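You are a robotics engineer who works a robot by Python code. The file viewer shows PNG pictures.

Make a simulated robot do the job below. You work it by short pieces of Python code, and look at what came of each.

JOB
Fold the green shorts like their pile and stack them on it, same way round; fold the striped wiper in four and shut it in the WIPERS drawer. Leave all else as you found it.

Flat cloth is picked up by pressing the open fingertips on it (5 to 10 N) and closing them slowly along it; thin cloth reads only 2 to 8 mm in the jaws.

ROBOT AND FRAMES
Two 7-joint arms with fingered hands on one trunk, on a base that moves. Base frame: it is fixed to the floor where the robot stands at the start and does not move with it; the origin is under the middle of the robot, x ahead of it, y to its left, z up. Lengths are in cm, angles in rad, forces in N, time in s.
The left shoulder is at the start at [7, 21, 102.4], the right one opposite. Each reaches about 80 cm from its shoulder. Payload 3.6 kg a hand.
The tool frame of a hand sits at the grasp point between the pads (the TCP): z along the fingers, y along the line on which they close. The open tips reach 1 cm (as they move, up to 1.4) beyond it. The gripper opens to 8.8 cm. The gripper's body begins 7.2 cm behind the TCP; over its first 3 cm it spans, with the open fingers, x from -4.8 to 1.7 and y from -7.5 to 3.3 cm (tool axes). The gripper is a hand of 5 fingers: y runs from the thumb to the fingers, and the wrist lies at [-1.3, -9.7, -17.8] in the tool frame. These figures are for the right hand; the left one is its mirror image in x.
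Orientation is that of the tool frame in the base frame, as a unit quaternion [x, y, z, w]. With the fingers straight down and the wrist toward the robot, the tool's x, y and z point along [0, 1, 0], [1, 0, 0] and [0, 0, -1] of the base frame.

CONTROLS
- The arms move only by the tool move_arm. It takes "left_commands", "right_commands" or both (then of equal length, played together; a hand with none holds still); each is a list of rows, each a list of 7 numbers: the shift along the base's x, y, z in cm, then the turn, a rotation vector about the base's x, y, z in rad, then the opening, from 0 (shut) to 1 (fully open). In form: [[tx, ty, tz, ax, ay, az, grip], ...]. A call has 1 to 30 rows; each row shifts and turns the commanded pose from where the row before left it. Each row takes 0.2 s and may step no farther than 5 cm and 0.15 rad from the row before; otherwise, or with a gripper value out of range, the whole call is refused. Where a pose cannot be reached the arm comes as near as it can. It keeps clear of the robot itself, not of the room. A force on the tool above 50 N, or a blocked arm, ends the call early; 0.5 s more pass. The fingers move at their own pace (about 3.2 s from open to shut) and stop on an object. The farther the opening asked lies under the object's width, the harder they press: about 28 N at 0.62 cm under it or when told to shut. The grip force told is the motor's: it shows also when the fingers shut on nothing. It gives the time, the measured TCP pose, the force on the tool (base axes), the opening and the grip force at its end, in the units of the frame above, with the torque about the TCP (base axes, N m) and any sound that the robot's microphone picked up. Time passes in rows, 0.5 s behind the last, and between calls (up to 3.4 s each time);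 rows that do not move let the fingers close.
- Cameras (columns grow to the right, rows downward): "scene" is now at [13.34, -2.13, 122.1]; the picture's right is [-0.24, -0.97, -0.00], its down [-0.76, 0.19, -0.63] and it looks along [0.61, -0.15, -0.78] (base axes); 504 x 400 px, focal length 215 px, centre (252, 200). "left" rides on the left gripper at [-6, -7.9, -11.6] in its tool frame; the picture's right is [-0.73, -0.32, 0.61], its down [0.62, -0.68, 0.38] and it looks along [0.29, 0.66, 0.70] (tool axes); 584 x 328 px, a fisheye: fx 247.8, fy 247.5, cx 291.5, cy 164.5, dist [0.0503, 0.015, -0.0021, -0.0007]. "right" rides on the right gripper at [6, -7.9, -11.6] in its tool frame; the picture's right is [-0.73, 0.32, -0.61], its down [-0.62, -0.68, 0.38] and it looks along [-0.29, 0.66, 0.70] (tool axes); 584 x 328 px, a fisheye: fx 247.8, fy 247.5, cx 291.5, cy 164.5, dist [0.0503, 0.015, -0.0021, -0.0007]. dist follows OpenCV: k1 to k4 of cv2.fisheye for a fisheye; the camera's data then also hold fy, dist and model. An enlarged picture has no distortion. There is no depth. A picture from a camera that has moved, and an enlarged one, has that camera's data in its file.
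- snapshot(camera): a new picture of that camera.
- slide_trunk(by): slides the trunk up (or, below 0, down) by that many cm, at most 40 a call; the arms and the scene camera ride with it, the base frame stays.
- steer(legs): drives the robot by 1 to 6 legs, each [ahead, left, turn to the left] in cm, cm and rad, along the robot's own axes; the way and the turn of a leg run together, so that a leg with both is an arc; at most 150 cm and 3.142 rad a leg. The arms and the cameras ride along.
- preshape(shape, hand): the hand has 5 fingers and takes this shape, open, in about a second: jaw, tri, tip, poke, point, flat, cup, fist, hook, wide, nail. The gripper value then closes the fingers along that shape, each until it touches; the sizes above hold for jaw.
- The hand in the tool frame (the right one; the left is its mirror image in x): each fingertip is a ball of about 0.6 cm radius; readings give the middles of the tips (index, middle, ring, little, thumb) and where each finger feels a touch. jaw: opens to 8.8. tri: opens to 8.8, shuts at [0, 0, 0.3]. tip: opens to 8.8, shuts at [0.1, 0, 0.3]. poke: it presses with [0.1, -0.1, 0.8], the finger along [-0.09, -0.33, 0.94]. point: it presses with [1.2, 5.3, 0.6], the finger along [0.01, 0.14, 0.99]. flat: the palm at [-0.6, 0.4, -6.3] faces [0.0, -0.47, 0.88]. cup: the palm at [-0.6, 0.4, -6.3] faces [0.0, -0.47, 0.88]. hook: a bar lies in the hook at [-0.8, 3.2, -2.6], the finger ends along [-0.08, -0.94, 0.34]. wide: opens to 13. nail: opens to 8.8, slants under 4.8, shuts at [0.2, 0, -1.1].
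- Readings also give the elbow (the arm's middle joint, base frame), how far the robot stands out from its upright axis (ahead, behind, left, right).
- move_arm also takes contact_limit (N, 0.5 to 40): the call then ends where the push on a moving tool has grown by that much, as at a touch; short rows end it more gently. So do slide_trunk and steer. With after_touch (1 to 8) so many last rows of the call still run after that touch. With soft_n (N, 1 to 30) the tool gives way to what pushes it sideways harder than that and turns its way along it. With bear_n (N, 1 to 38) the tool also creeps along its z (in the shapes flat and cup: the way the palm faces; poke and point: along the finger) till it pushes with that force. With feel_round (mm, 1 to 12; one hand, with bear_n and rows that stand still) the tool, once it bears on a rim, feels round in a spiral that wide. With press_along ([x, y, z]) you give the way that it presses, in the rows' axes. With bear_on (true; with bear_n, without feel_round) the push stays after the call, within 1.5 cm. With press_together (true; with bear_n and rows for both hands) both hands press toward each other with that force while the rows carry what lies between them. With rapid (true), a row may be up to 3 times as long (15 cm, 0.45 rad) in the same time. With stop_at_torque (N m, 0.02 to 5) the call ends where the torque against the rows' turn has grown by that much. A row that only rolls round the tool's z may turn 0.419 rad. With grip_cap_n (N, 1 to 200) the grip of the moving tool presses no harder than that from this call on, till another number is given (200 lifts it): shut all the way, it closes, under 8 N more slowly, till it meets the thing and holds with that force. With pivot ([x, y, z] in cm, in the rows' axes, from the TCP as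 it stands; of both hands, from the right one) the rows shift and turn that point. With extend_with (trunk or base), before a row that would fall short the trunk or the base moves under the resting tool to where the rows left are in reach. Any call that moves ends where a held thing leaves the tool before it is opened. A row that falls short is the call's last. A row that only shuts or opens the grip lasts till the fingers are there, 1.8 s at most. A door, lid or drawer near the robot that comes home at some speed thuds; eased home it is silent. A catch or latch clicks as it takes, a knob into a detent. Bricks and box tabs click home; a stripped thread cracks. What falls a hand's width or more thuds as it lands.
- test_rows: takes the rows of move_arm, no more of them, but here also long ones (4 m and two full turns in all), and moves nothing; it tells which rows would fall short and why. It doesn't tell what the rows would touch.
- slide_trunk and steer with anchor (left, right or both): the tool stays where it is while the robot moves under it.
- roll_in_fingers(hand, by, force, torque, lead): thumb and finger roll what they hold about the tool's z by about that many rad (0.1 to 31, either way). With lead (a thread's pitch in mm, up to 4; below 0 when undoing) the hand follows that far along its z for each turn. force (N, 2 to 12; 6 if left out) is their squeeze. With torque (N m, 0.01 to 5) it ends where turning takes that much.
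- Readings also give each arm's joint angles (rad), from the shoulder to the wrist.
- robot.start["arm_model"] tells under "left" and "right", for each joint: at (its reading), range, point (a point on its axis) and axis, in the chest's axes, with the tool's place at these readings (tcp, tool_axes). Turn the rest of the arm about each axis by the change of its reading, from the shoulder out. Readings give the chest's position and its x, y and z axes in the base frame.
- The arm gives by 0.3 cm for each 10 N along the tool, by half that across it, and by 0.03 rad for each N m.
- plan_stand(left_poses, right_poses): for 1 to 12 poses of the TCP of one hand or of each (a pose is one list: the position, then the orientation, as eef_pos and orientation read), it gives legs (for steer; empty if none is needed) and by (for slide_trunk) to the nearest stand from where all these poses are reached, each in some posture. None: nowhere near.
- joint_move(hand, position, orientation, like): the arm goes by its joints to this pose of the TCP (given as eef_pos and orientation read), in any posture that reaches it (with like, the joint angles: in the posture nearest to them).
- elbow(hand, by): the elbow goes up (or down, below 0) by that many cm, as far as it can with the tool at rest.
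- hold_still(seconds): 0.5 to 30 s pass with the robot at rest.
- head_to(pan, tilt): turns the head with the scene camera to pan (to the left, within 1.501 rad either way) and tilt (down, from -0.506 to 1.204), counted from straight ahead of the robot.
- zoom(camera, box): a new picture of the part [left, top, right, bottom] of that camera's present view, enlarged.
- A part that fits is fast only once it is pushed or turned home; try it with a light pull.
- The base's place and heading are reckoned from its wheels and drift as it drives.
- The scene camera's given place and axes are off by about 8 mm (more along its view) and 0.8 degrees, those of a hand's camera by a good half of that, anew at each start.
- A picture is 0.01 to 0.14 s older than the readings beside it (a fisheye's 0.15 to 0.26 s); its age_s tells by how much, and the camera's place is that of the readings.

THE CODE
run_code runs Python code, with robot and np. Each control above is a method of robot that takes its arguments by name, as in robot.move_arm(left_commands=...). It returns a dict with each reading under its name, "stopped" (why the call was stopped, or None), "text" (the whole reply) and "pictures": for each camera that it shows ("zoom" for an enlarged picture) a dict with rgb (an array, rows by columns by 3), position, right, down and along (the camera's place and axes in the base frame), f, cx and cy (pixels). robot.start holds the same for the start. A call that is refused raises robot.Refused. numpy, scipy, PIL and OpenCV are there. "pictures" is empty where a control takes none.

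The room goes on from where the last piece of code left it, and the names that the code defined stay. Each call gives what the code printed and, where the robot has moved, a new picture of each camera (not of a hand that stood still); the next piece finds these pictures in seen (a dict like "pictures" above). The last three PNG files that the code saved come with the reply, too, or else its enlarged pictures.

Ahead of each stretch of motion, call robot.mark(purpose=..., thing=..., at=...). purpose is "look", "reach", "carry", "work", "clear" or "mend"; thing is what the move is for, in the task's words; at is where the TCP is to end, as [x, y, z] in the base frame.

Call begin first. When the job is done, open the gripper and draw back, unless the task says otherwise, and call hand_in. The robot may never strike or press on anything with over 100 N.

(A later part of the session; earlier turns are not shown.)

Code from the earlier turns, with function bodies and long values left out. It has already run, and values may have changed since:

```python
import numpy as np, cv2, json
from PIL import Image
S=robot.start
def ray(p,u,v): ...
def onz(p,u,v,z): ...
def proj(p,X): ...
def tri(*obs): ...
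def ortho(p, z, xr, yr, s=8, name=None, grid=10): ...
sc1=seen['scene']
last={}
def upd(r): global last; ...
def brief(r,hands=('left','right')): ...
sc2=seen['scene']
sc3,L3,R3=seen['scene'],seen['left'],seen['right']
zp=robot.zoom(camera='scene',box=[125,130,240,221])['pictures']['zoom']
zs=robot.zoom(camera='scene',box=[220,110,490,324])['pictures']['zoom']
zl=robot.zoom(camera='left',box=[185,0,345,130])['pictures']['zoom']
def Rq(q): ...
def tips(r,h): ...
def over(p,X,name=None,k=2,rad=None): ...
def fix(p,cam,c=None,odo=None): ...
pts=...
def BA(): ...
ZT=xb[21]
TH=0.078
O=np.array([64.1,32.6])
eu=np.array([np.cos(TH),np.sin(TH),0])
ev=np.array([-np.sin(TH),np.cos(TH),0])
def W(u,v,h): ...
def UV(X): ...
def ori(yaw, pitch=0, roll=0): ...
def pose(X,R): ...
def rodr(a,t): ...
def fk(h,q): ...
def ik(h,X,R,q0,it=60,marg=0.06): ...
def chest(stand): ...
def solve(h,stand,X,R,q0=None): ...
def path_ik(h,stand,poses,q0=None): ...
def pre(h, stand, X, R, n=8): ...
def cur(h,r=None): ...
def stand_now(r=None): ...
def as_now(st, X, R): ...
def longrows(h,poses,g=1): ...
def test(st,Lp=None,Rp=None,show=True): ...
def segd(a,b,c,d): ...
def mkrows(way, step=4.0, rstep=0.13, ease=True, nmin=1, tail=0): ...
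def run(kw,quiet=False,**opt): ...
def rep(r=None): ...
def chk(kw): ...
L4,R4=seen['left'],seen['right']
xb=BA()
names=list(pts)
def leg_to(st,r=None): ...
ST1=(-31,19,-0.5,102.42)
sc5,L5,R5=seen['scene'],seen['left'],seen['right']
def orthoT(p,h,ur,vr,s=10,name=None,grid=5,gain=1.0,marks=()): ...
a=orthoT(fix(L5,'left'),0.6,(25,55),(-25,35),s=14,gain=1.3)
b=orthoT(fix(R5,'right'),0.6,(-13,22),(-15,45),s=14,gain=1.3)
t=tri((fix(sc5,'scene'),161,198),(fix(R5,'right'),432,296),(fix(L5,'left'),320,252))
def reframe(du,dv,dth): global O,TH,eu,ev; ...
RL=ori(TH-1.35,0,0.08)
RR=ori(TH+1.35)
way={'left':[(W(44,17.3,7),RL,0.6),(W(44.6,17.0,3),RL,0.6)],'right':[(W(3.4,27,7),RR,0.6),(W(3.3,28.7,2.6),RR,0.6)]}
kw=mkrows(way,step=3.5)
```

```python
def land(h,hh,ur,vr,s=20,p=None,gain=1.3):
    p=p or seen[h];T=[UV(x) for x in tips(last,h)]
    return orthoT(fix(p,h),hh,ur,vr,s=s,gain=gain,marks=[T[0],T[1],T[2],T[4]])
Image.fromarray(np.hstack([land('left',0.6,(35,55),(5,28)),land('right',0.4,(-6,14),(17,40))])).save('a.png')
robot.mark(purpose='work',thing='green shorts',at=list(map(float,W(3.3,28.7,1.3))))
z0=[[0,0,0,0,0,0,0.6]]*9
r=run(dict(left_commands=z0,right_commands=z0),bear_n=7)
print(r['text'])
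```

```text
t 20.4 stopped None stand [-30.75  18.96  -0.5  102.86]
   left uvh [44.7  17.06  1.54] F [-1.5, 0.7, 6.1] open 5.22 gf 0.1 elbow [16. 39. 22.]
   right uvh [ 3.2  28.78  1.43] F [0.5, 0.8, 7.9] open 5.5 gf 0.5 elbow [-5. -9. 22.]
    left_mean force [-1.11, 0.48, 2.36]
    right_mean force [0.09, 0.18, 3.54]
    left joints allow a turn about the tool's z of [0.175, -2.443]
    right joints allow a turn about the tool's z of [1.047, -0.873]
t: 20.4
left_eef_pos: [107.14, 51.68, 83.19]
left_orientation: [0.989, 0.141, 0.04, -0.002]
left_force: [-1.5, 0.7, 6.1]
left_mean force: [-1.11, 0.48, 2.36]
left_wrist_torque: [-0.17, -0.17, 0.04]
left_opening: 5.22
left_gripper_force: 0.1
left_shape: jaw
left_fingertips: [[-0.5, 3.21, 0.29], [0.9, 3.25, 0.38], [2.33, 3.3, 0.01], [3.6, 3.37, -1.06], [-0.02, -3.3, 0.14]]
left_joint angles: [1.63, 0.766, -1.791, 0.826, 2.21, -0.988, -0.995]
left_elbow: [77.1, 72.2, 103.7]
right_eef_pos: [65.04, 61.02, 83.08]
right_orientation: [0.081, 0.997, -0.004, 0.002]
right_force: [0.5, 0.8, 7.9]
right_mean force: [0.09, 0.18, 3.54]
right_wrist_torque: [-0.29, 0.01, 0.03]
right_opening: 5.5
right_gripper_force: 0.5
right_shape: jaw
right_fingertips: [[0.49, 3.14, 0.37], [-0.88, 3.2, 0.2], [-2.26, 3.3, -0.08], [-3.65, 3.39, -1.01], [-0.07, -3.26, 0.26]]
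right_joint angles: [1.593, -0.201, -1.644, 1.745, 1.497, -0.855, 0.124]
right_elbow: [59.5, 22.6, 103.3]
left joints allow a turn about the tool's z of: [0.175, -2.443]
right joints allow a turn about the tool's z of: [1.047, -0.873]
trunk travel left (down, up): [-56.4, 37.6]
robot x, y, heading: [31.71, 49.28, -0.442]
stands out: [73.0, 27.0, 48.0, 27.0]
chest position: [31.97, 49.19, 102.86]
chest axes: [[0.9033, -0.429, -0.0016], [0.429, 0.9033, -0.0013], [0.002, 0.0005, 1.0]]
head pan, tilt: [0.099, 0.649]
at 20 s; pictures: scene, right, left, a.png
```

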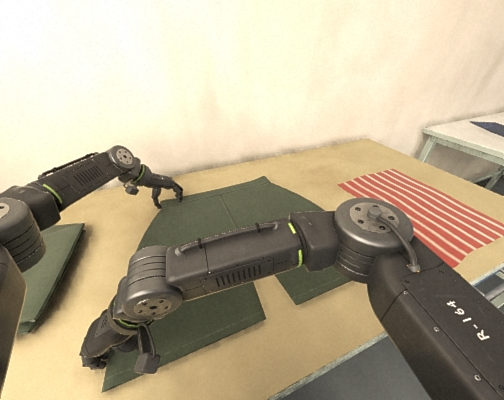

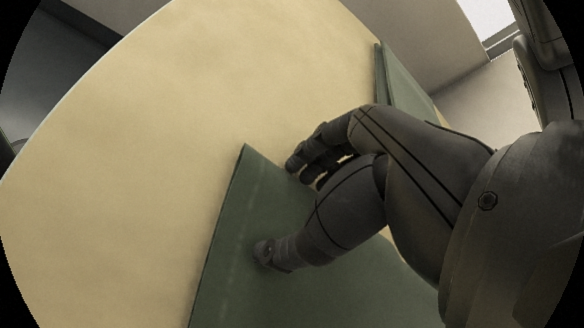

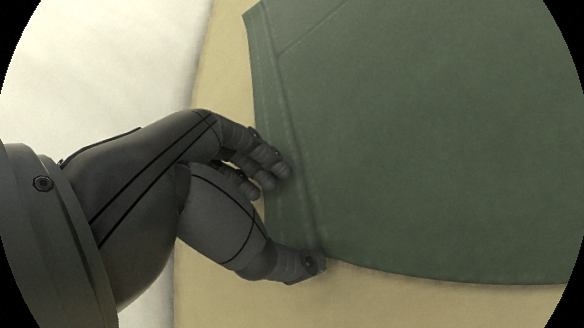

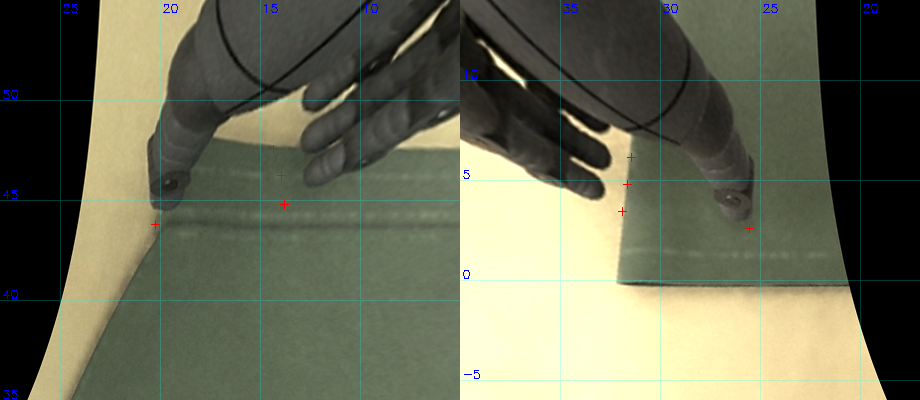

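```python
def closerows(h,g0,shift,n=12,hold=3):
    # shift: total cm along tool y (horizontal)
    y=cur(h)[1].as_matrix()[:,1].copy();y[2]=0;y/=np.linalg.norm(y)
    rows=[]
    for i in range(n):
        d=y*shift/(n-2) if i<n-2 else np.zeros(3)
        rows.append([*map(float,d),0,0,0,float(g0*(1-(i+1)/n))])
    return rows+[[0,0,0,0,0,0,0.0]]*hold
robot.mark(purpose='work',thing='green shorts',at=list(map(float,W(3,26.8,1.4))))
r=run(dict(left_commands=closerows('left',0.6,1.8),right_commands=closerows('right',0.6,-1.8)),bear_n=7)
print(r['left_fingertips'],r['right_fingertips'])
```

```text
t 24.1 stopped None stand [-30.74  18.96  -0.5  102.86]
   left uvh [45.13 15.37  1.55] F [-1.0, 1.5, 8.5] open 0.9 gf 28.3 elbow [16. 37. 22.]
   right uvh [ 2.84 27.01  1.36] F [1.3, -0.4, 7.7] open 0.74 gf 28.1 elbow [ -5. -11.  22.]
    left_mean force [-2.87, 1.8, 7.28]
    right_mean force [1.13, 0.45, 7.69]
    right_touch [[0.47, 1.3, 1.0], None, None, None, None]
    left joints allow a turn about the tool's z of [0.175, -2.443]
    right joints allow a turn about the tool's z of [1.222, -1.047]
[[-0.47, 1.23, 0.25], [1.03, 1.16, 0.28], [2.29, 0.75, 0.08], [3.42, 0.82, -0.94], [-0.08, -0.21, -0.06]] [[0.88, 1.19, 0.33], [-0.94, 0.97, 0.33], [-2.33, 0.63, 0.14], [-3.62, 0.79, -1.02], [0.08, 0.2, -0.19]]
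at 24 s; pictures: scene, right, left
```

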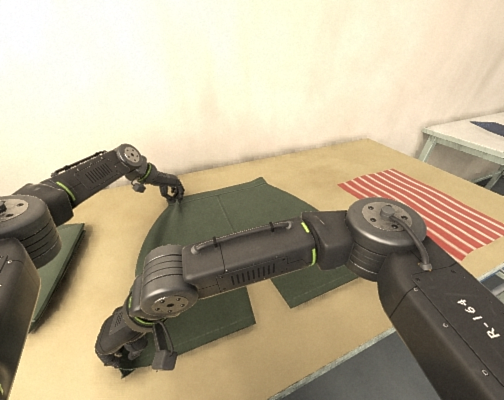

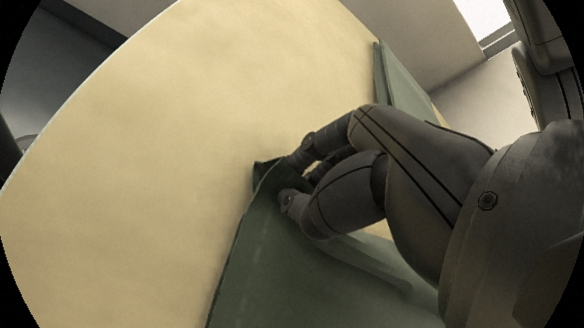

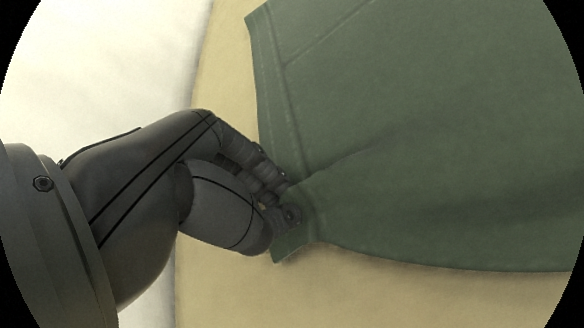

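```python
za=robot.zoom(camera='left',box=[220,130,380,290])['pictures']['zoom']
zb=robot.zoom(camera='right',box=[210,110,370,270])['pictures']['zoom']
Image.fromarray(np.clip(np.hstack([za['rgb'],zb['rgb']]).astype(float)*1.6,0,255).astype(np.uint8)).save('a.png')
a=orthoT(fix(seen['left'],'left'),0.6,(20,55),(-25,35),s=12,gain=1.3)
b=orthoT(fix(seen['scene'],'scene'),0.6,(-10,55),(-40,40),s=9)
Image.fromarray(np.vstack([a,b[:,:a.shape[1]]])).save('b.png')
```

```text
at 24 s; pictures: a.png, b.png
```

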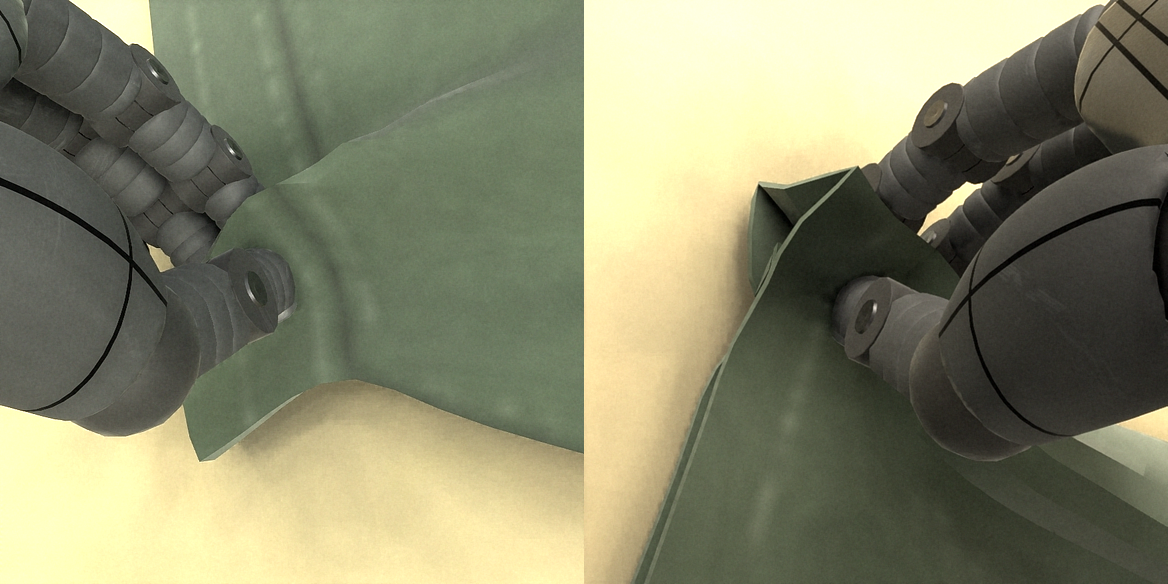

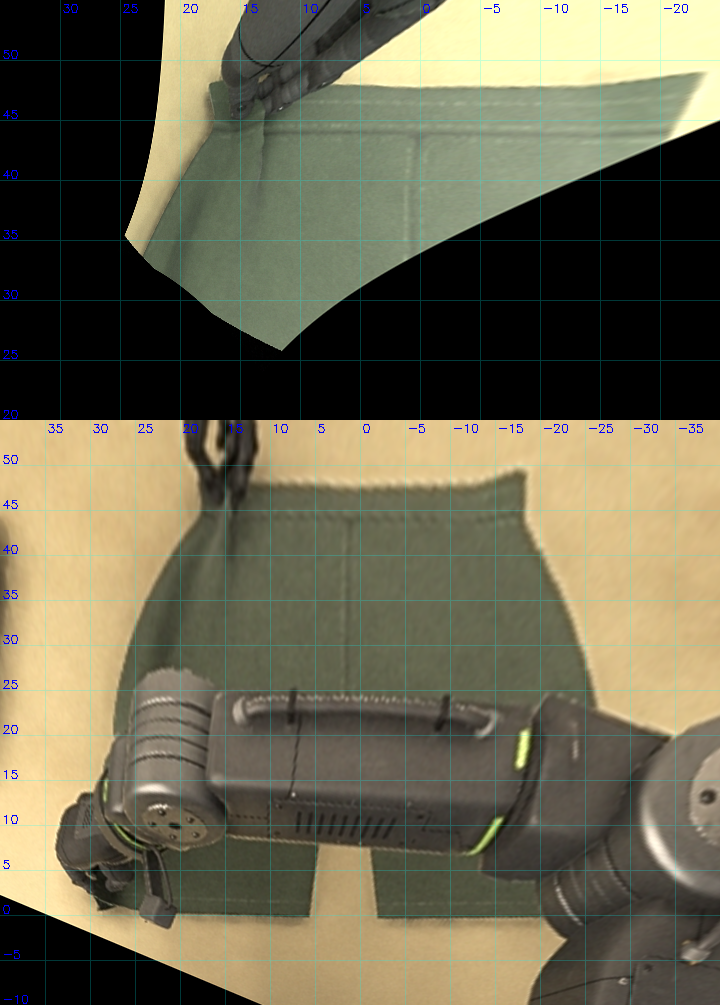

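```python
way={'left':[(W(45.1,13,4.5),ori(TH-1.35,0,0.15),0),(W(45,7.3,10.2),ori(TH-1.4,0,0.32),0)],
     'right':[(W(2.9,22,7),ori(TH+1.38),0),(W(3.2,8.3,20.5),ori(TH+1.45,-0.1),0)]}
kw=mkrows(way,step=2.5)
if chk(kw):
    robot.mark(purpose='work',thing='green shorts',at=list(map(float,W(3.2,8.3,20.5))))
    r=run(kw)
```

```text
12 rows: every row is in reach
t 27.0 stopped None stand [-30.75  18.96  -0.5  102.84]
   left uvh [45.02  7.23  9.79] F [-1.6, 1.5, -0.1] open 0.83 gf 27.3 elbow [16. 34. 27.]
   right uvh [ 3.23  8.26 20.19] F [0.4, 0.0, -0.6] open 0.26 gf 28.0 elbow [-14. -25.  27.]
    left joints allow a turn about the tool's z of [0.349, -2.269]
    right joints allow a turn about the tool's z of [2.793, -0.698]
at 27 s; pictures: scene, right, left
```

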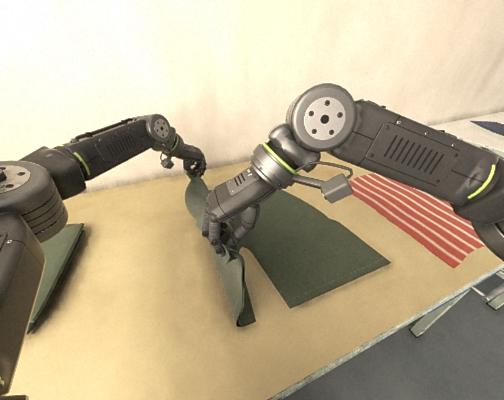

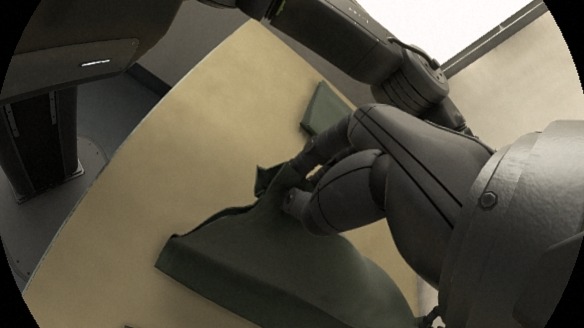

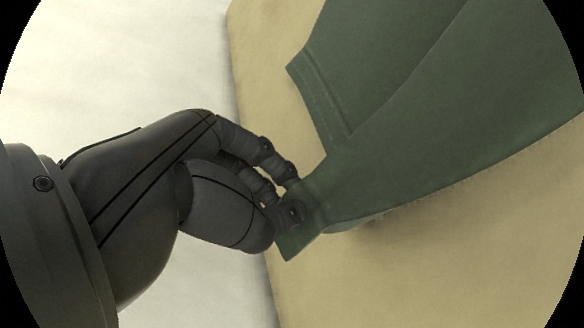

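```python
s=stand_now()
robot.mark(purpose='work',thing='green shorts',at=list(map(float,W(3.2,-4.7,20.2))))
r=upd(robot.steer(legs=[leg_to((s[0]+0.3,s[1]-13.3,s[2]))]));rep()
Image.fromarray(orthoT(fix(robot.snapshot(camera='scene')['pictures']['scene'],'scene'),0.6,(-10,55),(-40,40),s=9)).save('a.png')
```

```text
t 30.1 stopped None stand [-30.54   5.74  -0.5  102.84]
   left uvh [44.93 -5.6   9.81] F [-2.5, 0.8, -0.7] open 0.83 gf 28.8 elbow [16. 21. 27.]
   right uvh [ 3.11 -4.55 20.19] F [0.4, 0.4, -1.2] open 0.26 gf 27.7 elbow [-14. -38.  27.]
at 31 s; pictures: scene, right, left, a.png
```

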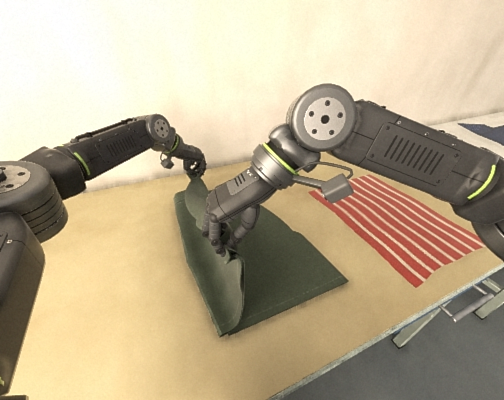

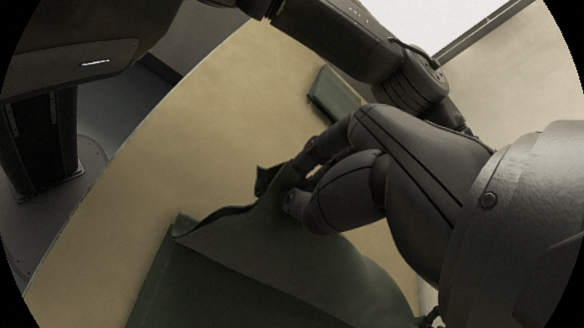

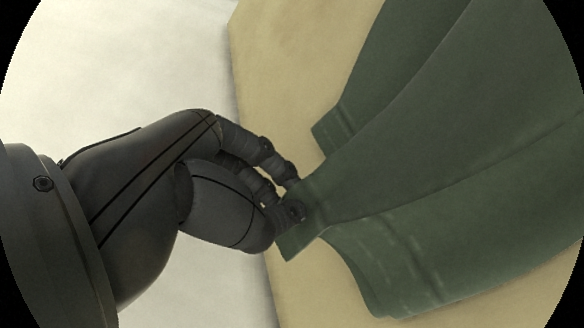

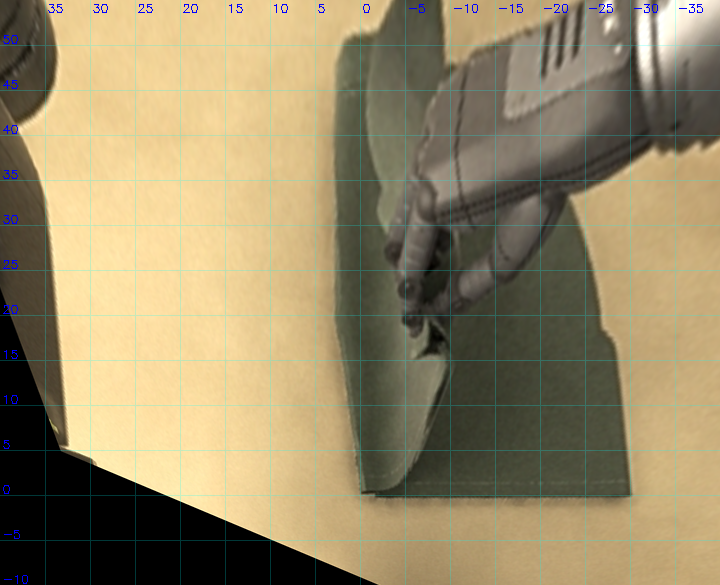

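```python
for pl,rl in ((0.35,0.4),(0.25,0.42),(0.15,0.42),(0.0,0.4)):
    way={'left':[(W(45,-9.3,7),ori(TH-1.4,pl/2,0.37),0),(W(45,-12.3,3.6),ori(TH-1.4,pl,rl),0)],
         'right':[(W(3.1,-16,12.5),ori(TH+1.55,-0.3),0),(W(3.0,-25,4.2),ori(TH+1.6,-0.55),0)]}
    kw=mkrows(way,step=2.5)
    if chk(kw): print(pl,rl);break
else: raise SystemExit
robot.mark(purpose='work',thing='green shorts',at=list(map(float,W(3,-25,4.2))))
r=run(kw)
def topview(name='a.png',ur=(-10,55),vr=(-45,20),h=1.0,s=10):
    p=robot.snapshot(camera='scene')['pictures']['scene']
    return orthoT(fix(p,'scene'),h,ur,vr,s=s,name=name,gain=1.2)
_=topview()
```

```text
12 rows: left hand would fall short: row 10, 11 (row 10: the arm is stretched; short by 0.7 cm and 0.035 rad; no clear posture reaches the last pose from here; it does with the base 10.0 cm ahead and 0.0 to the left; it does with the tool turned by [0.105, -0.471, -0.175] rad about the base axes; with extend_with the robot looks for a place from which the rows are in reach)
12 rows: every row is in reach
0.25 0.42
t 33.8 stopped None stand [-30.55   5.74  -0.5  102.74]
   left uvh [ 45.07 -12.51   3.61] F [-3.4, 1.1, -0.2] open 0.8 gf 28.1 elbow [13.  8. 22.]
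   right uvh [  2.93 -25.14   4.16] F [2.1, 1.0, 0.4] open 0.26 gf 27.8 elbow [-25. -45.  17.]
    left joints allow a turn about the tool's z of [0.0, 0.0]
    right joints allow a turn about the tool's z of [4.014, 0.0]
at 34 s; pictures: scene, right, left, a.png
```

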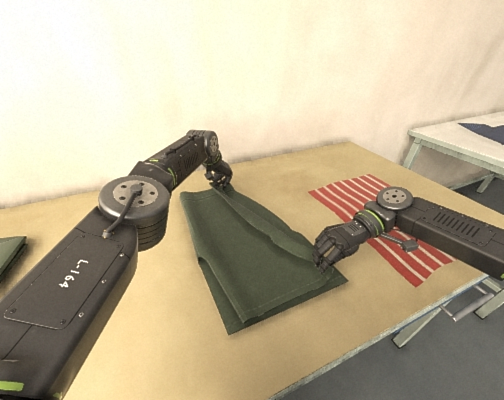

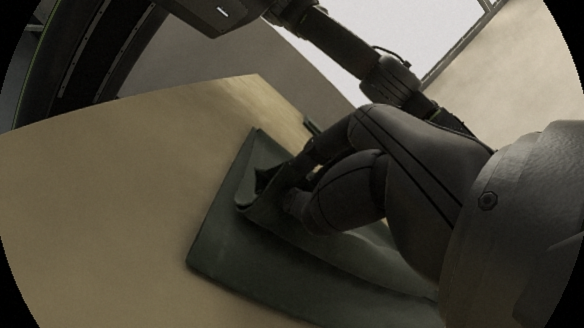

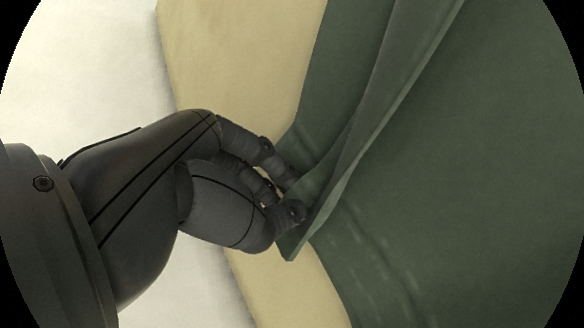

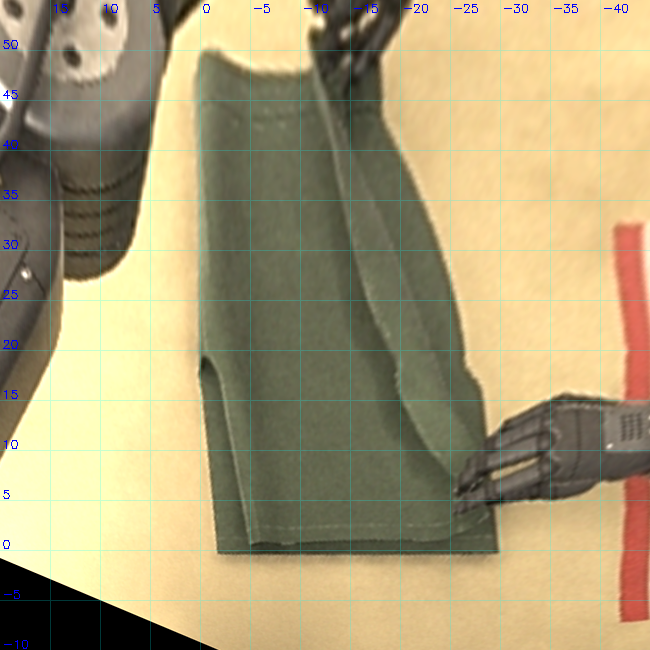

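```python
way={'left':[(W(45,-11.4,2.9),ori(TH-1.4,0.25,0.42),0)],
     'right':[(W(2.4,-22.0,2.9),ori(TH+1.6,-0.55),0)]}
kw=mkrows(way,step=1.0)
if chk(kw):
    robot.mark(purpose='work',thing='green shorts',at=list(map(float,W(2.4,-22,2.9))))
    r=run(kw)
_=topview()
```

```text
5 rows: every row is in reach
t 35.3 stopped None stand [-30.55   5.73  -0.5  102.75]
   left uvh [ 44.94 -11.37   2.89] F [-2.5, -0.4, 0.4] open 0.8 gf 28.0 elbow [14. 11. 23.]
   right uvh [  2.38 -22.05   2.92] F [1.7, -0.6, 1.7] open 0.26 gf 28.2 elbow [-25. -45.  17.]
    left joints allow a turn about the tool's z of [0.0, -1.745]
    right joints allow a turn about the tool's z of [1.396, -0.175]
at 35 s; pictures: scene, right, left, a.png
```

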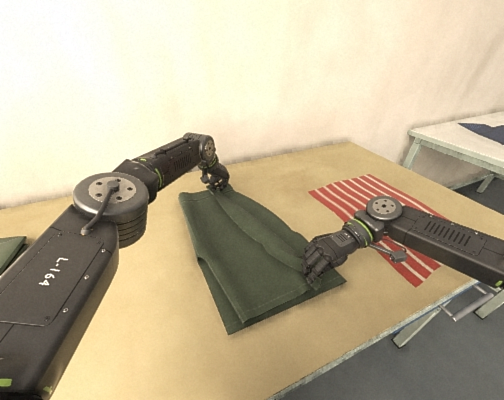

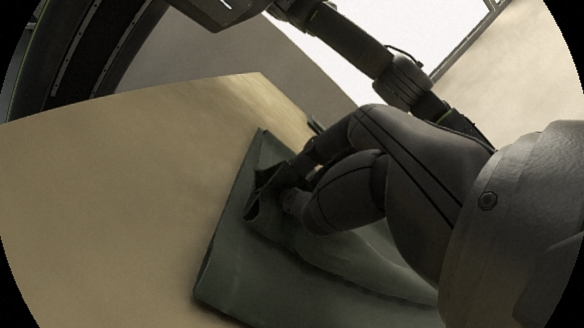

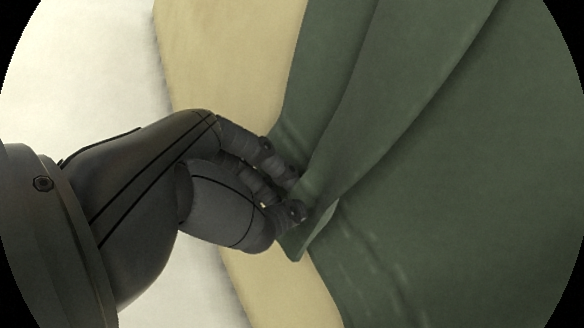

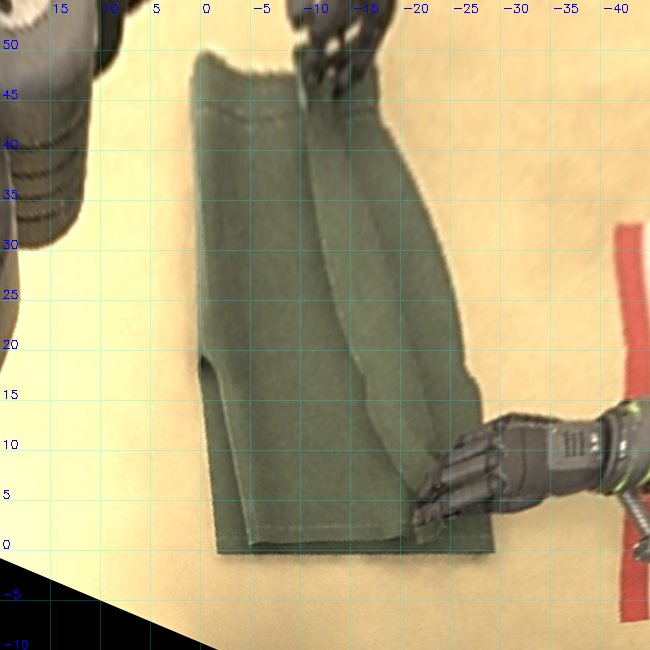

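```python
way={'left':[(W(45,-7,7.8),ori(TH-1.4,0.2,0.38),0),(W(45,-1.5,12.8),ori(TH-1.4,0.15,0.33),0)],
     'right':[(W(3,-12.5,13.5),ori(TH+1.55,-0.45),0),(W(3,-2.2,22.6),ori(TH+1.55,-0.3),0)]}
kw=mkrows(way,step=2.8)
if chk(kw):
    robot.mark(purpose='mend',thing='green shorts',at=list(map(float,W(3,-2.2,22.6))))
    r=run(kw)
_=topview()
```

```text
12 rows: every row is in reach
t 38.3 stopped None stand [-30.55   5.74  -0.5  102.8 ]
   left uvh [44.99 -1.26 12.77] F [-1.9, 0.9, -0.3] open 0.8 gf 28.0 elbow [15. 22. 29.]
   right uvh [ 3.08 -2.02 22.58] F [0.4, -0.5, -0.5] open 0.26 gf 28.1 elbow [-15. -38.  30.]
    left joints allow a turn about the tool's z of [0.175, -2.094]
    right joints allow a turn about the tool's z of [2.618, -0.698]
at 39 s; pictures: scene, right, left, a.png
```

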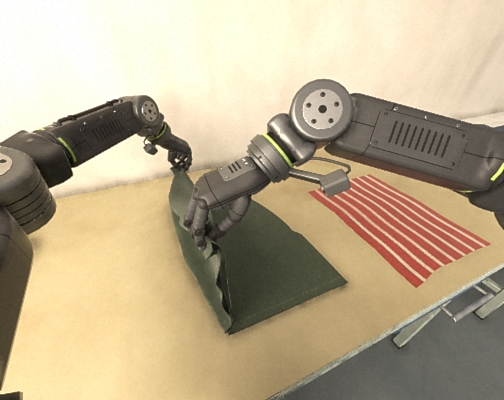

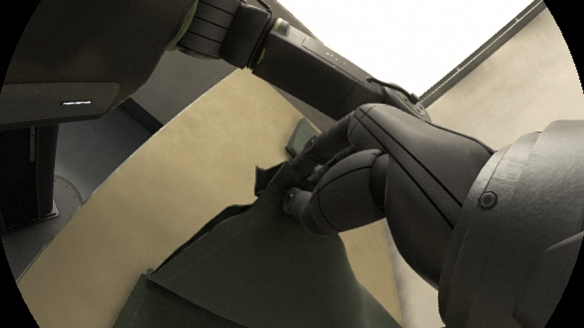

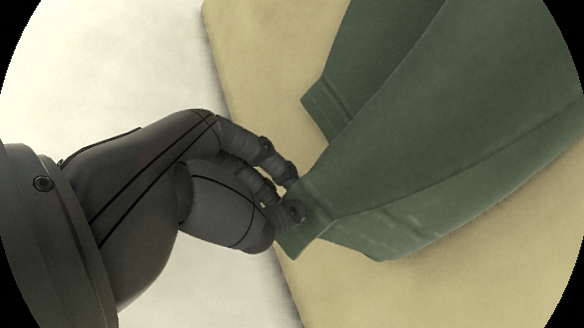

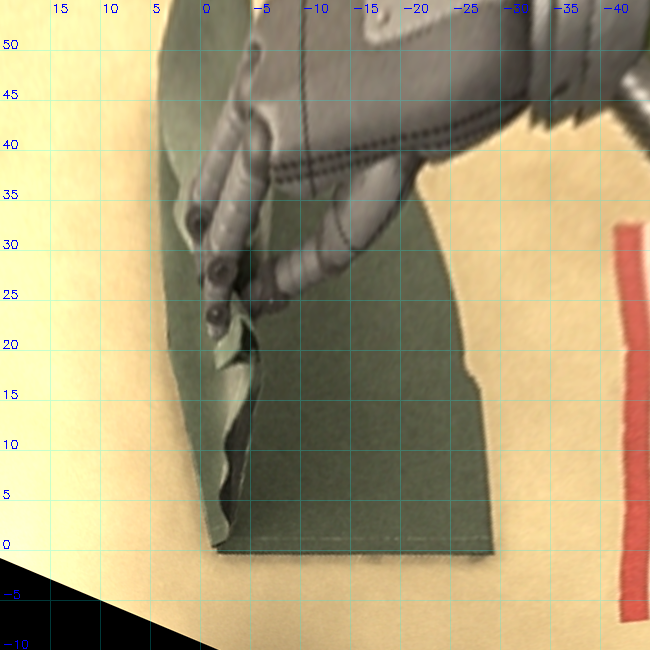

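```python
for pl,rl in ((0.4,0.45),(0.33,0.42),(0.25,0.42)):
    way={'left':[(W(45,-6.8,8.2),ori(TH-1.4,0.25,0.38),0),(W(44.9,-11.2,4.2),ori(TH-1.4,pl,rl),0)],
         'right':[(W(2.8,-12,13.3),ori(TH+1.58,-0.45),0),(W(2.4,-21.6,4.6),ori(TH+1.6,-0.6),0)]}
    kw=mkrows(way,step=2.5)
    if chk(kw): print(pl,rl);break
else: raise SystemExit
robot.mark(purpose='work',thing='green shorts',at=list(map(float,W(2.4,-21.6,4.6))))
r=run(kw)
_=topview()
```

```text
12 rows: left hand would fall short: row 11 (row 11: the arm is stretched; short by 0.9 cm and 0.035 rad; no clear posture reaches the last pose from here; it does with the base 10.0 cm ahead and 0.0 to the left; it does with the tool turned by [0.105, -0.471, -0.209] rad about the base axes; with extend_with the robot looks for a place from which the rows are in reach)
12 rows: left hand would fall short: row 12 (row 12: the arm is stretched; short by 0.5 cm and 0.017 rad; no clear posture reaches the last pose from here; it does with the base 10.0 cm ahead and 0.0 to the left; it does with the tool turned by [0.105, -0.489, -0.175] rad about the base axes; with extend_with the robot looks for a place from which the rows are in reach)
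12 rows: every row is in reach
0.25 0.42
t 42.9 stopped None stand [-30.55   5.74  -0.5  102.94]
   left uvh [ 44.86 -11.22   4.14] F [-2.7, 1.1, -0.3] open 0.8 gf 27.8 elbow [14. 11. 24.]
   right uvh [  2.4  -21.55   4.59] F [0.8, -0.1, 0.6] open 0.26 gf 28.3 elbow [-25. -44.  15.]
    left joints allow a turn about the tool's z of [0.0, -1.92]
    right joints allow a turn about the tool's z of [4.014, -0.175]
at 43 s; pictures: scene, right, left, a.png
```

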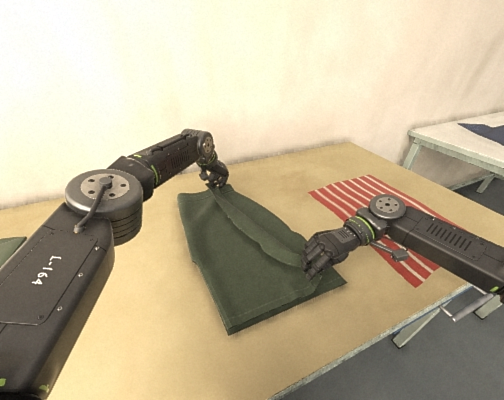

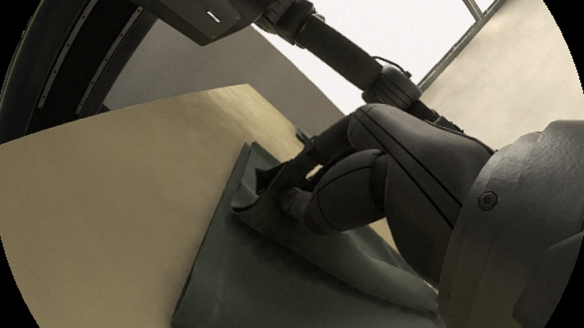

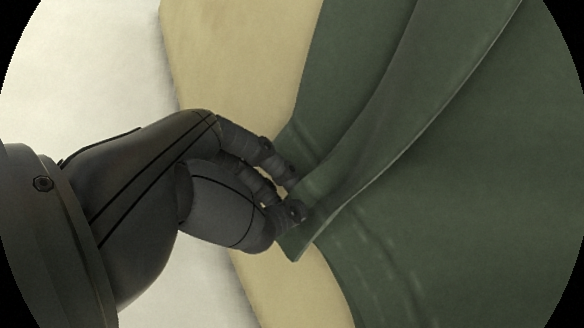

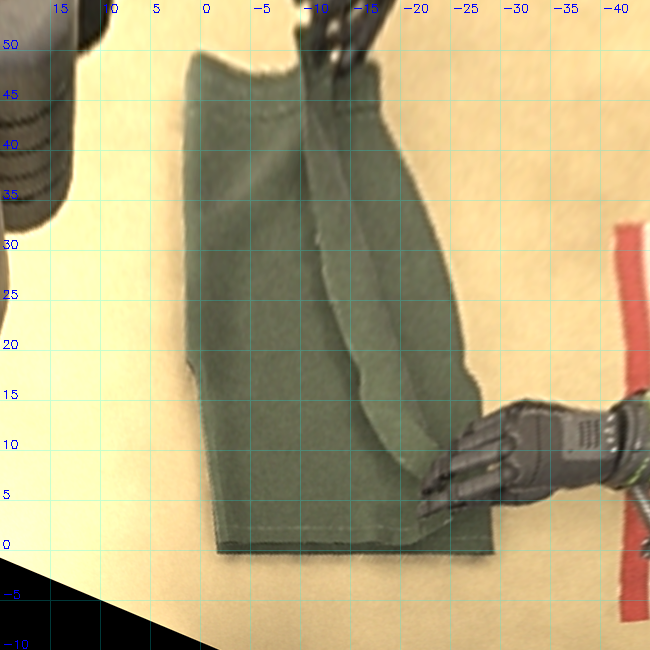

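```python
way={'left':[(W(44.5,-11.6,5.0),ori(TH-1.4,0.2,0.42),0.55)],
     'right':[(W(2.4,-23.8,5.0),ori(TH+1.6,-0.55),0.55)]}
kw=mkrows(way,nmin=8,ease=False,tail=1)
if chk(kw):
    robot.mark(purpose='clear',thing='green shorts',at=list(map(float,W(2.4,-23.8,5))))
    r=run(kw)
_=topview()
```

```text
9 rows: every row is in reach
t 45.2 stopped None stand [-30.55   5.74  -0.5  102.94]
   left uvh [ 44.49 -11.52   5.07] F [-1.1, 1.7, -0.3] open 4.64 gf 0.1 elbow [15. 13. 25.]
   right uvh [  2.43 -23.81   4.99] F [-0.2, -0.3, 0.1] open 4.74 gf 0.2 elbow [-25. -44.  15.]
    left joints allow a turn about the tool's z of [0.0, -1.92]
    right joints allow a turn about the tool's z of [4.014, 0.0]
at 45 s; pictures: scene, right, left, a.png
```

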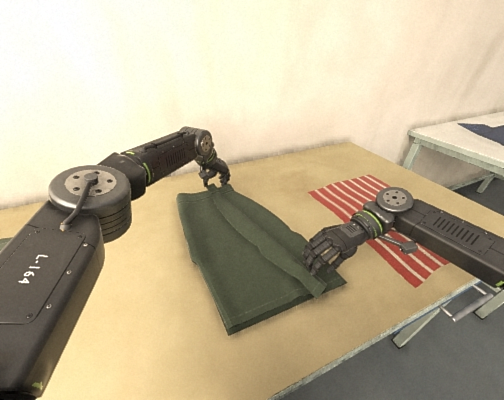

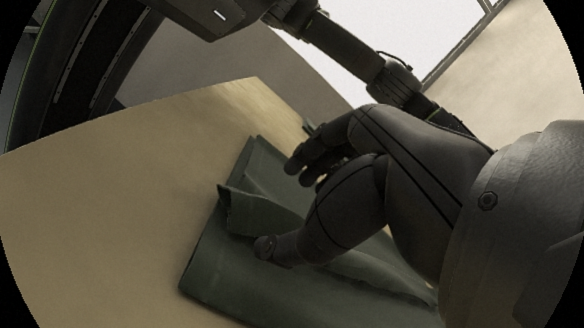

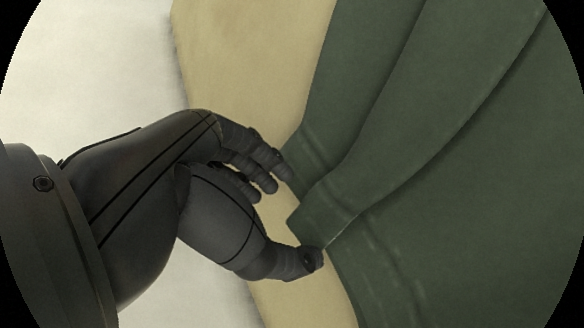

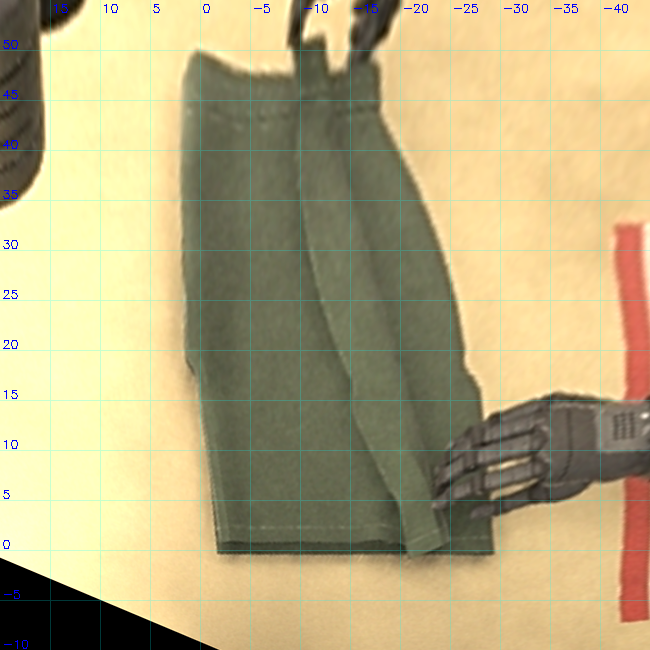

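```python
za=robot.zoom(camera='left',box=[240,40,520,320])['pictures']['zoom']
zb=robot.zoom(camera='right',box=[170,120,370,320])['pictures']['zoom']
zc=robot.zoom(camera='scene',box=[160,170,370,337])['pictures']['zoom']
Image.fromarray(np.clip(np.hstack([za['rgb']*1.4,zb['rgb']*2.0]),0,255).astype(np.uint8)).save('a.png')
Image.fromarray(cv2.resize(np.clip(zc['rgb']*1.5,0,255).astype(np.uint8),None,fx=2,fy=2,interpolation=cv2.INTER_CUBIC)).save('b.png')
for h in ('left','right'): print(h,np.array([UV(x) for x in tips(last,h)]).round(1).tolist())
```

```text
left [[44.6, -14.3, 4.0], [45.9, -14.3, 4.6], [47.1, -14.2, 5.4], [47.9, -14.6, 6.8], [44.1, -8.6, 5.5]]
right [[1.9, -21.1, 6.3], [3.3, -21.1, 6.3], [4.7, -21.2, 6.5], [5.9, -21.5, 7.5], [2.5, -26.3, 3.1]]
at 45 s; pictures: a.png, b.png
```

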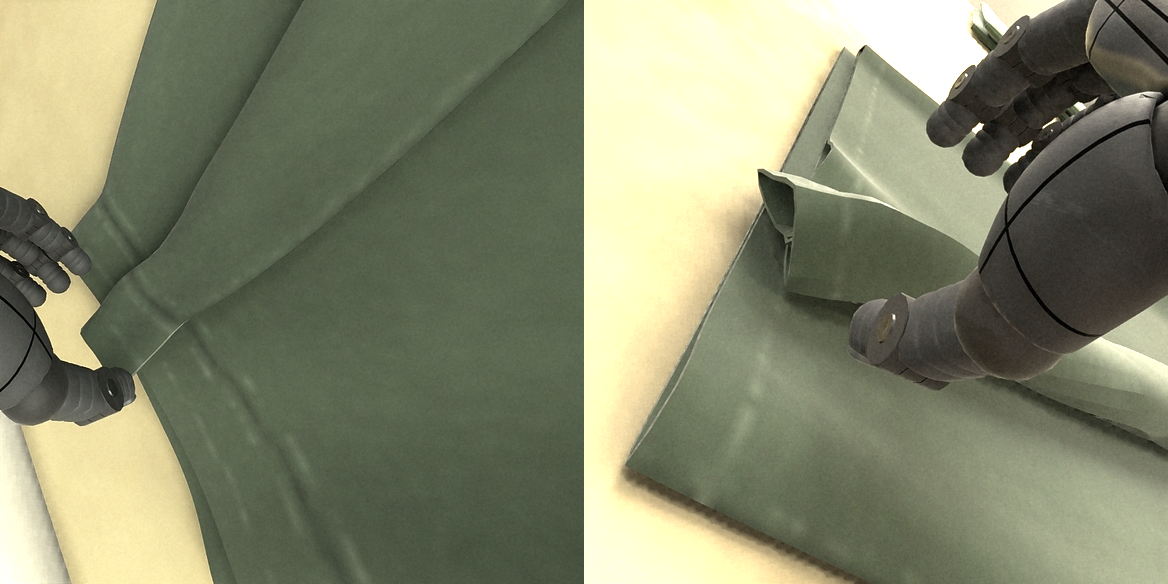

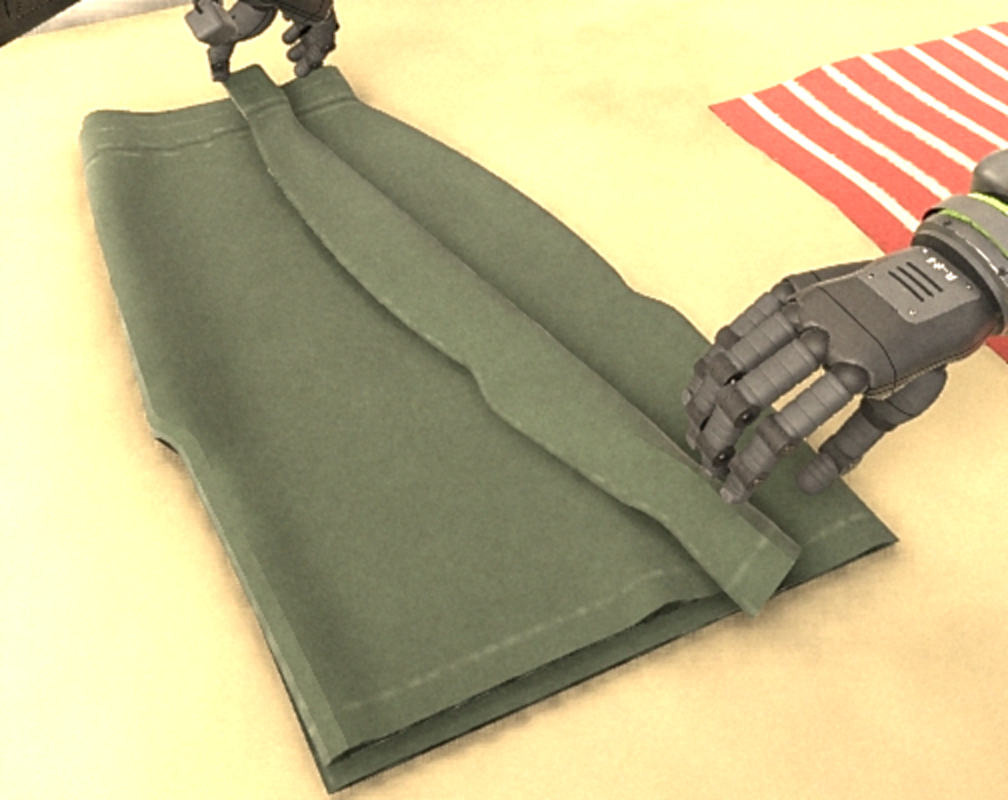

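```python
fa,fb,fc=fix(za,'left'),fix(zb,'right'),fix(zc,'scene')
def T3(*o):
    X,e=tri(*o);return UV(X).round(1),e
print('waist corner',T3((fc,111,40),(fa,135,374)))
print('band end',T3((fc,123,58),(fa,186,322)))
print('hem corner',T3((fc,378.5,307),(fb,174,170)))
print('bottom hem outer',T3((fc,449,270),(fb,42,467)))
print('top hem inner',T3((fc,164,382),(fb,277,47)))
print('bot hem inner',T3((fc,165,396),(fb,258,49)))
print('bottom band R',T3((fc,176,49),(fa,105,190)))
e_sc=[(123,58),(134,84),(150,111),(170,135),(190,153),(212,170),(233,183),(246,205),(280,230),(315,252),(330,256),(350,280),(378,307)]
e_l=[(186,322),(240,283),(300,237),(360,187),(420,135),(480,80),(540,22)]
for hh in (1.2,2,3,4):
    A=np.array([UV(onz(fc,u,v,ZT+hh)) for u,v in e_sc]);B=np.array([UV(onz(fa,u,v,ZT+hh)) for u,v in e_l])
    print(hh,'scene',A[:,:2].round(1).tolist());print('   left',B[:,:2].round(1).tolist())
```

```text
waist corner (array([43. , -8.5,  5.5]), [0.11, 0.11])
band end (array([41.7, -9.4,  3. ]), [0.04, 0.04])
hem corner (array([ -1.1, -20.9,   1.5]), [0.06, 0.06])
bottom hem outer (array([ -0.4, -29.6,   0.7]), [0.08, 0.08])
top hem inner (array([ 0.6, -2. ,  1.2]), [0.05, 0.05])
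bot hem inner (array([-0.1, -1.9,  0.3]), [0.0, 0.0])
bottom band R (array([ 42.4, -17.4,   2. ]), [0.08, 0.08])
1.2 scene [[44.3, -9.8], [37.8, -9.7], [31.6, -10.1], [26.5, -11.1], [22.7, -12.3], [19.3, -13.7], [16.7, -15.1], [13.4, -15.1], [9.3, -16.9], [5.8, -18.8], [4.9, -19.9], [2.1, -20.3], [-1.0, -21.1]]
   left [[43.0, -9.8], [39.9, -9.9], [37.1, -9.9], [34.9, -10.1], [33.1, -10.3], [31.6, -10.5], [30.3, -10.7]]
2 scene [[43.2, -9.7], [36.8, -9.5], [30.7, -9.9], [25.7, -10.9], [22.0, -12.1], [18.6, -13.4], [16.1, -14.8], [12.9, -14.8], [8.9, -16.6], [5.4, -18.5], [4.5, -19.5], [1.7, -19.9], [-1.3, -20.7]]
   left [[42.5, -9.7], [39.5, -9.7], [36.9, -9.8], [34.8, -10.0], [33.1, -10.1], [31.7, -10.3], [30.5, -10.5]]
3 scene [[41.8, -9.4], [35.5, -9.3], [29.6, -9.7], [24.6, -10.6], [21.1, -11.8], [17.8, -13.1], [15.3, -14.4], [12.2, -14.5], [8.2, -16.2], [4.9, -18.0], [4.0, -19.1], [1.3, -19.4], [-1.7, -20.2]]
   left [[41.7, -9.5], [39.0, -9.5], [36.6, -9.6], [34.7, -9.7], [33.2, -9.9], [31.8, -10.1], [30.7, -10.3]]
4 scene [[40.3, -9.2], [34.2, -9.1], [28.4, -9.5], [23.6, -10.4], [20.1, -11.5], [16.9, -12.8], [14.5, -14.1], [11.5, -14.1], [7.6, -15.8], [4.3, -17.6], [3.5, -18.6], [0.8, -18.9], [-2.0, -19.7]]
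   left [[41.0, -9.3], [38.5, -9.3], [36.4, -9.4], [34.6, -9.5], [33.2, -9.7], [32.0, -9.8], [31.0, -10.0]]
at 45 s; pictures: none, as the robot has not moved
```

```python
za2=robot.zoom(camera='left',box=[265,195,365,295])['pictures']['zoom']
zc2=robot.zoom(camera='scene',box=[175,150,259,217])['pictures']['zoom']
Image.fromarray(np.clip(np.hstack([za2['rgb']*1.5,cv2.resize(zc2['rgb'],(736,584),interpolation=cv2.INTER_CUBIC)*1.5]),0,255).astype(np.uint8)).save('a.png')
```

```text
at 45 s; pictures: a.png
```

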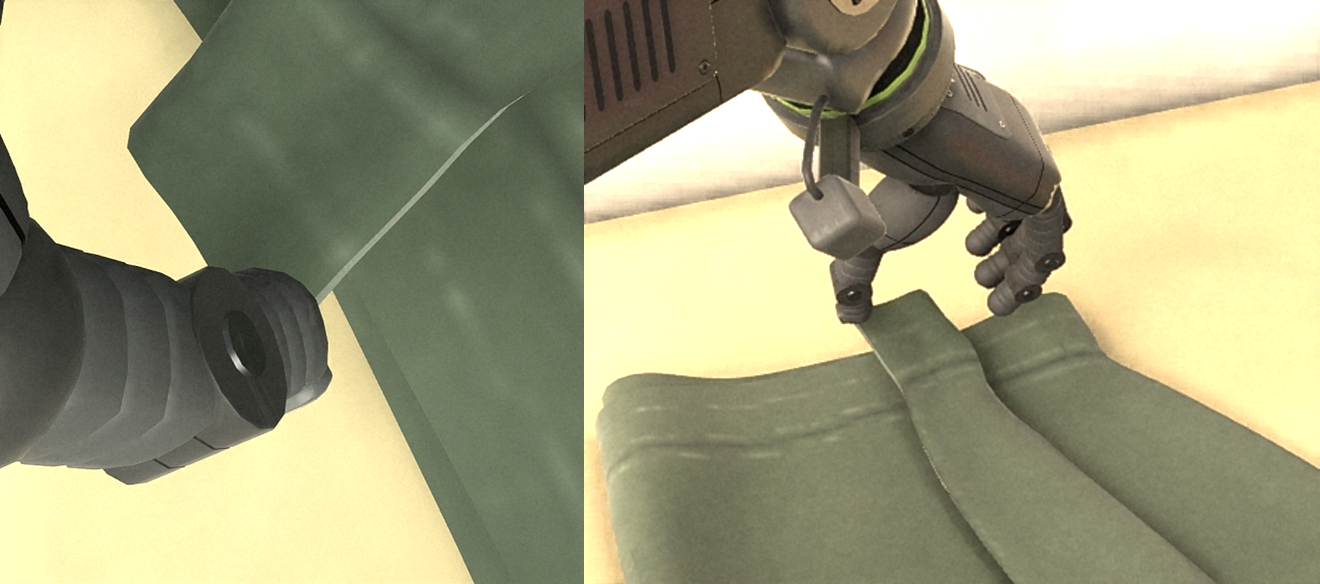

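```python
TIP_OPEN={'left':np.array(S['left_fingertips']),'right':np.array(S['right_fingertips'])}
def tcp_for(X,R,tip): return X-R.apply(tip)
RLs=ori(TH-1.25,-0.15,0.3);RRs=ori(TH+1.65,0.1,0.0)
tL=TIP_OPEN['left'][4];tR=TIP_OPEN['right'][1]
way={'left':[(tcp_for(W(39,-6,7),RLs,tL),ori(TH-1.3,0.0,0.35),0.9),(tcp_for(W(33,-6.3,5),RLs,tL),RLs,1),(tcp_for(W(32.5,-6.8,1.95),RLs,tL),RLs,1)],
     'right':[(tcp_for(W(8,-16,8),RRs,tR),ori(TH+1.62,-0.2),0.9),(tcp_for(W(12.5,-12,5),RRs,tR),RRs,1),(tcp_for(W(13,-12.2,1.85),RRs,tR),RRs,1)]}
kw=mkrows(way,step=2.5)
sw={'left':way['left']+[(tcp_for(W(34,-24,1.95),RLs,tL),RLs,1)],'right':way['right']+[(tcp_for(W(15,-29.5,1.85),RRs,tR),RRs,1)]}
chk(mkrows(sw,step=3))
if chk(kw):
    robot.mark(purpose='mend',thing='green shorts',at=list(map(float,way['right'][-1][0])))
    r=run(kw)
for h in ('left','right'): print(h,np.array([UV(x) for x in tips(last,h)]).round(1).tolist())
```

```text
13 rows: right hand would fall short: row 13 (row 13: joint 5, 6 at its end (1 is at the shoulder); short by 1.0 cm and 0.017 rad; the last pose is in reach with the trunk moved by 5.0 cm; with extend_with the robot looks for a place from which the rows are in reach)
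8 rows: every row is in reach
t 48.1 stopped None stand [-30.55   5.74  -0.5  102.86]
   left uvh [ 34.09 -11.6    2.68] F [-1.9, 1.5, 0.1] open 8.77 gf 0.0 elbow [15. 24. 28.]
   right uvh [ 12.49 -17.2    2.74] F [-0.1, -0.1, -0.5] open 8.45 gf 0.1 elbow [-12. -37.  24.]
    left joints allow a turn about the tool's z of [0.0, -2.269]
    right joints allow a turn about the tool's z of [1.047, -0.349]
left [[35.1, -16.4, 3.0], [36.7, -16.0, 3.3], [37.8, -15.5, 4.1], [38.3, -14.8, 6.0], [32.5, -6.8, 1.8]]
right [[11.6, -12.4, 2.1], [13.0, -12.2, 1.9], [14.5, -12.1, 2.2], [15.7, -11.9, 3.8], [12.9, -22.1, 3.1]]
at 48 s; pictures: scene, right, left
```

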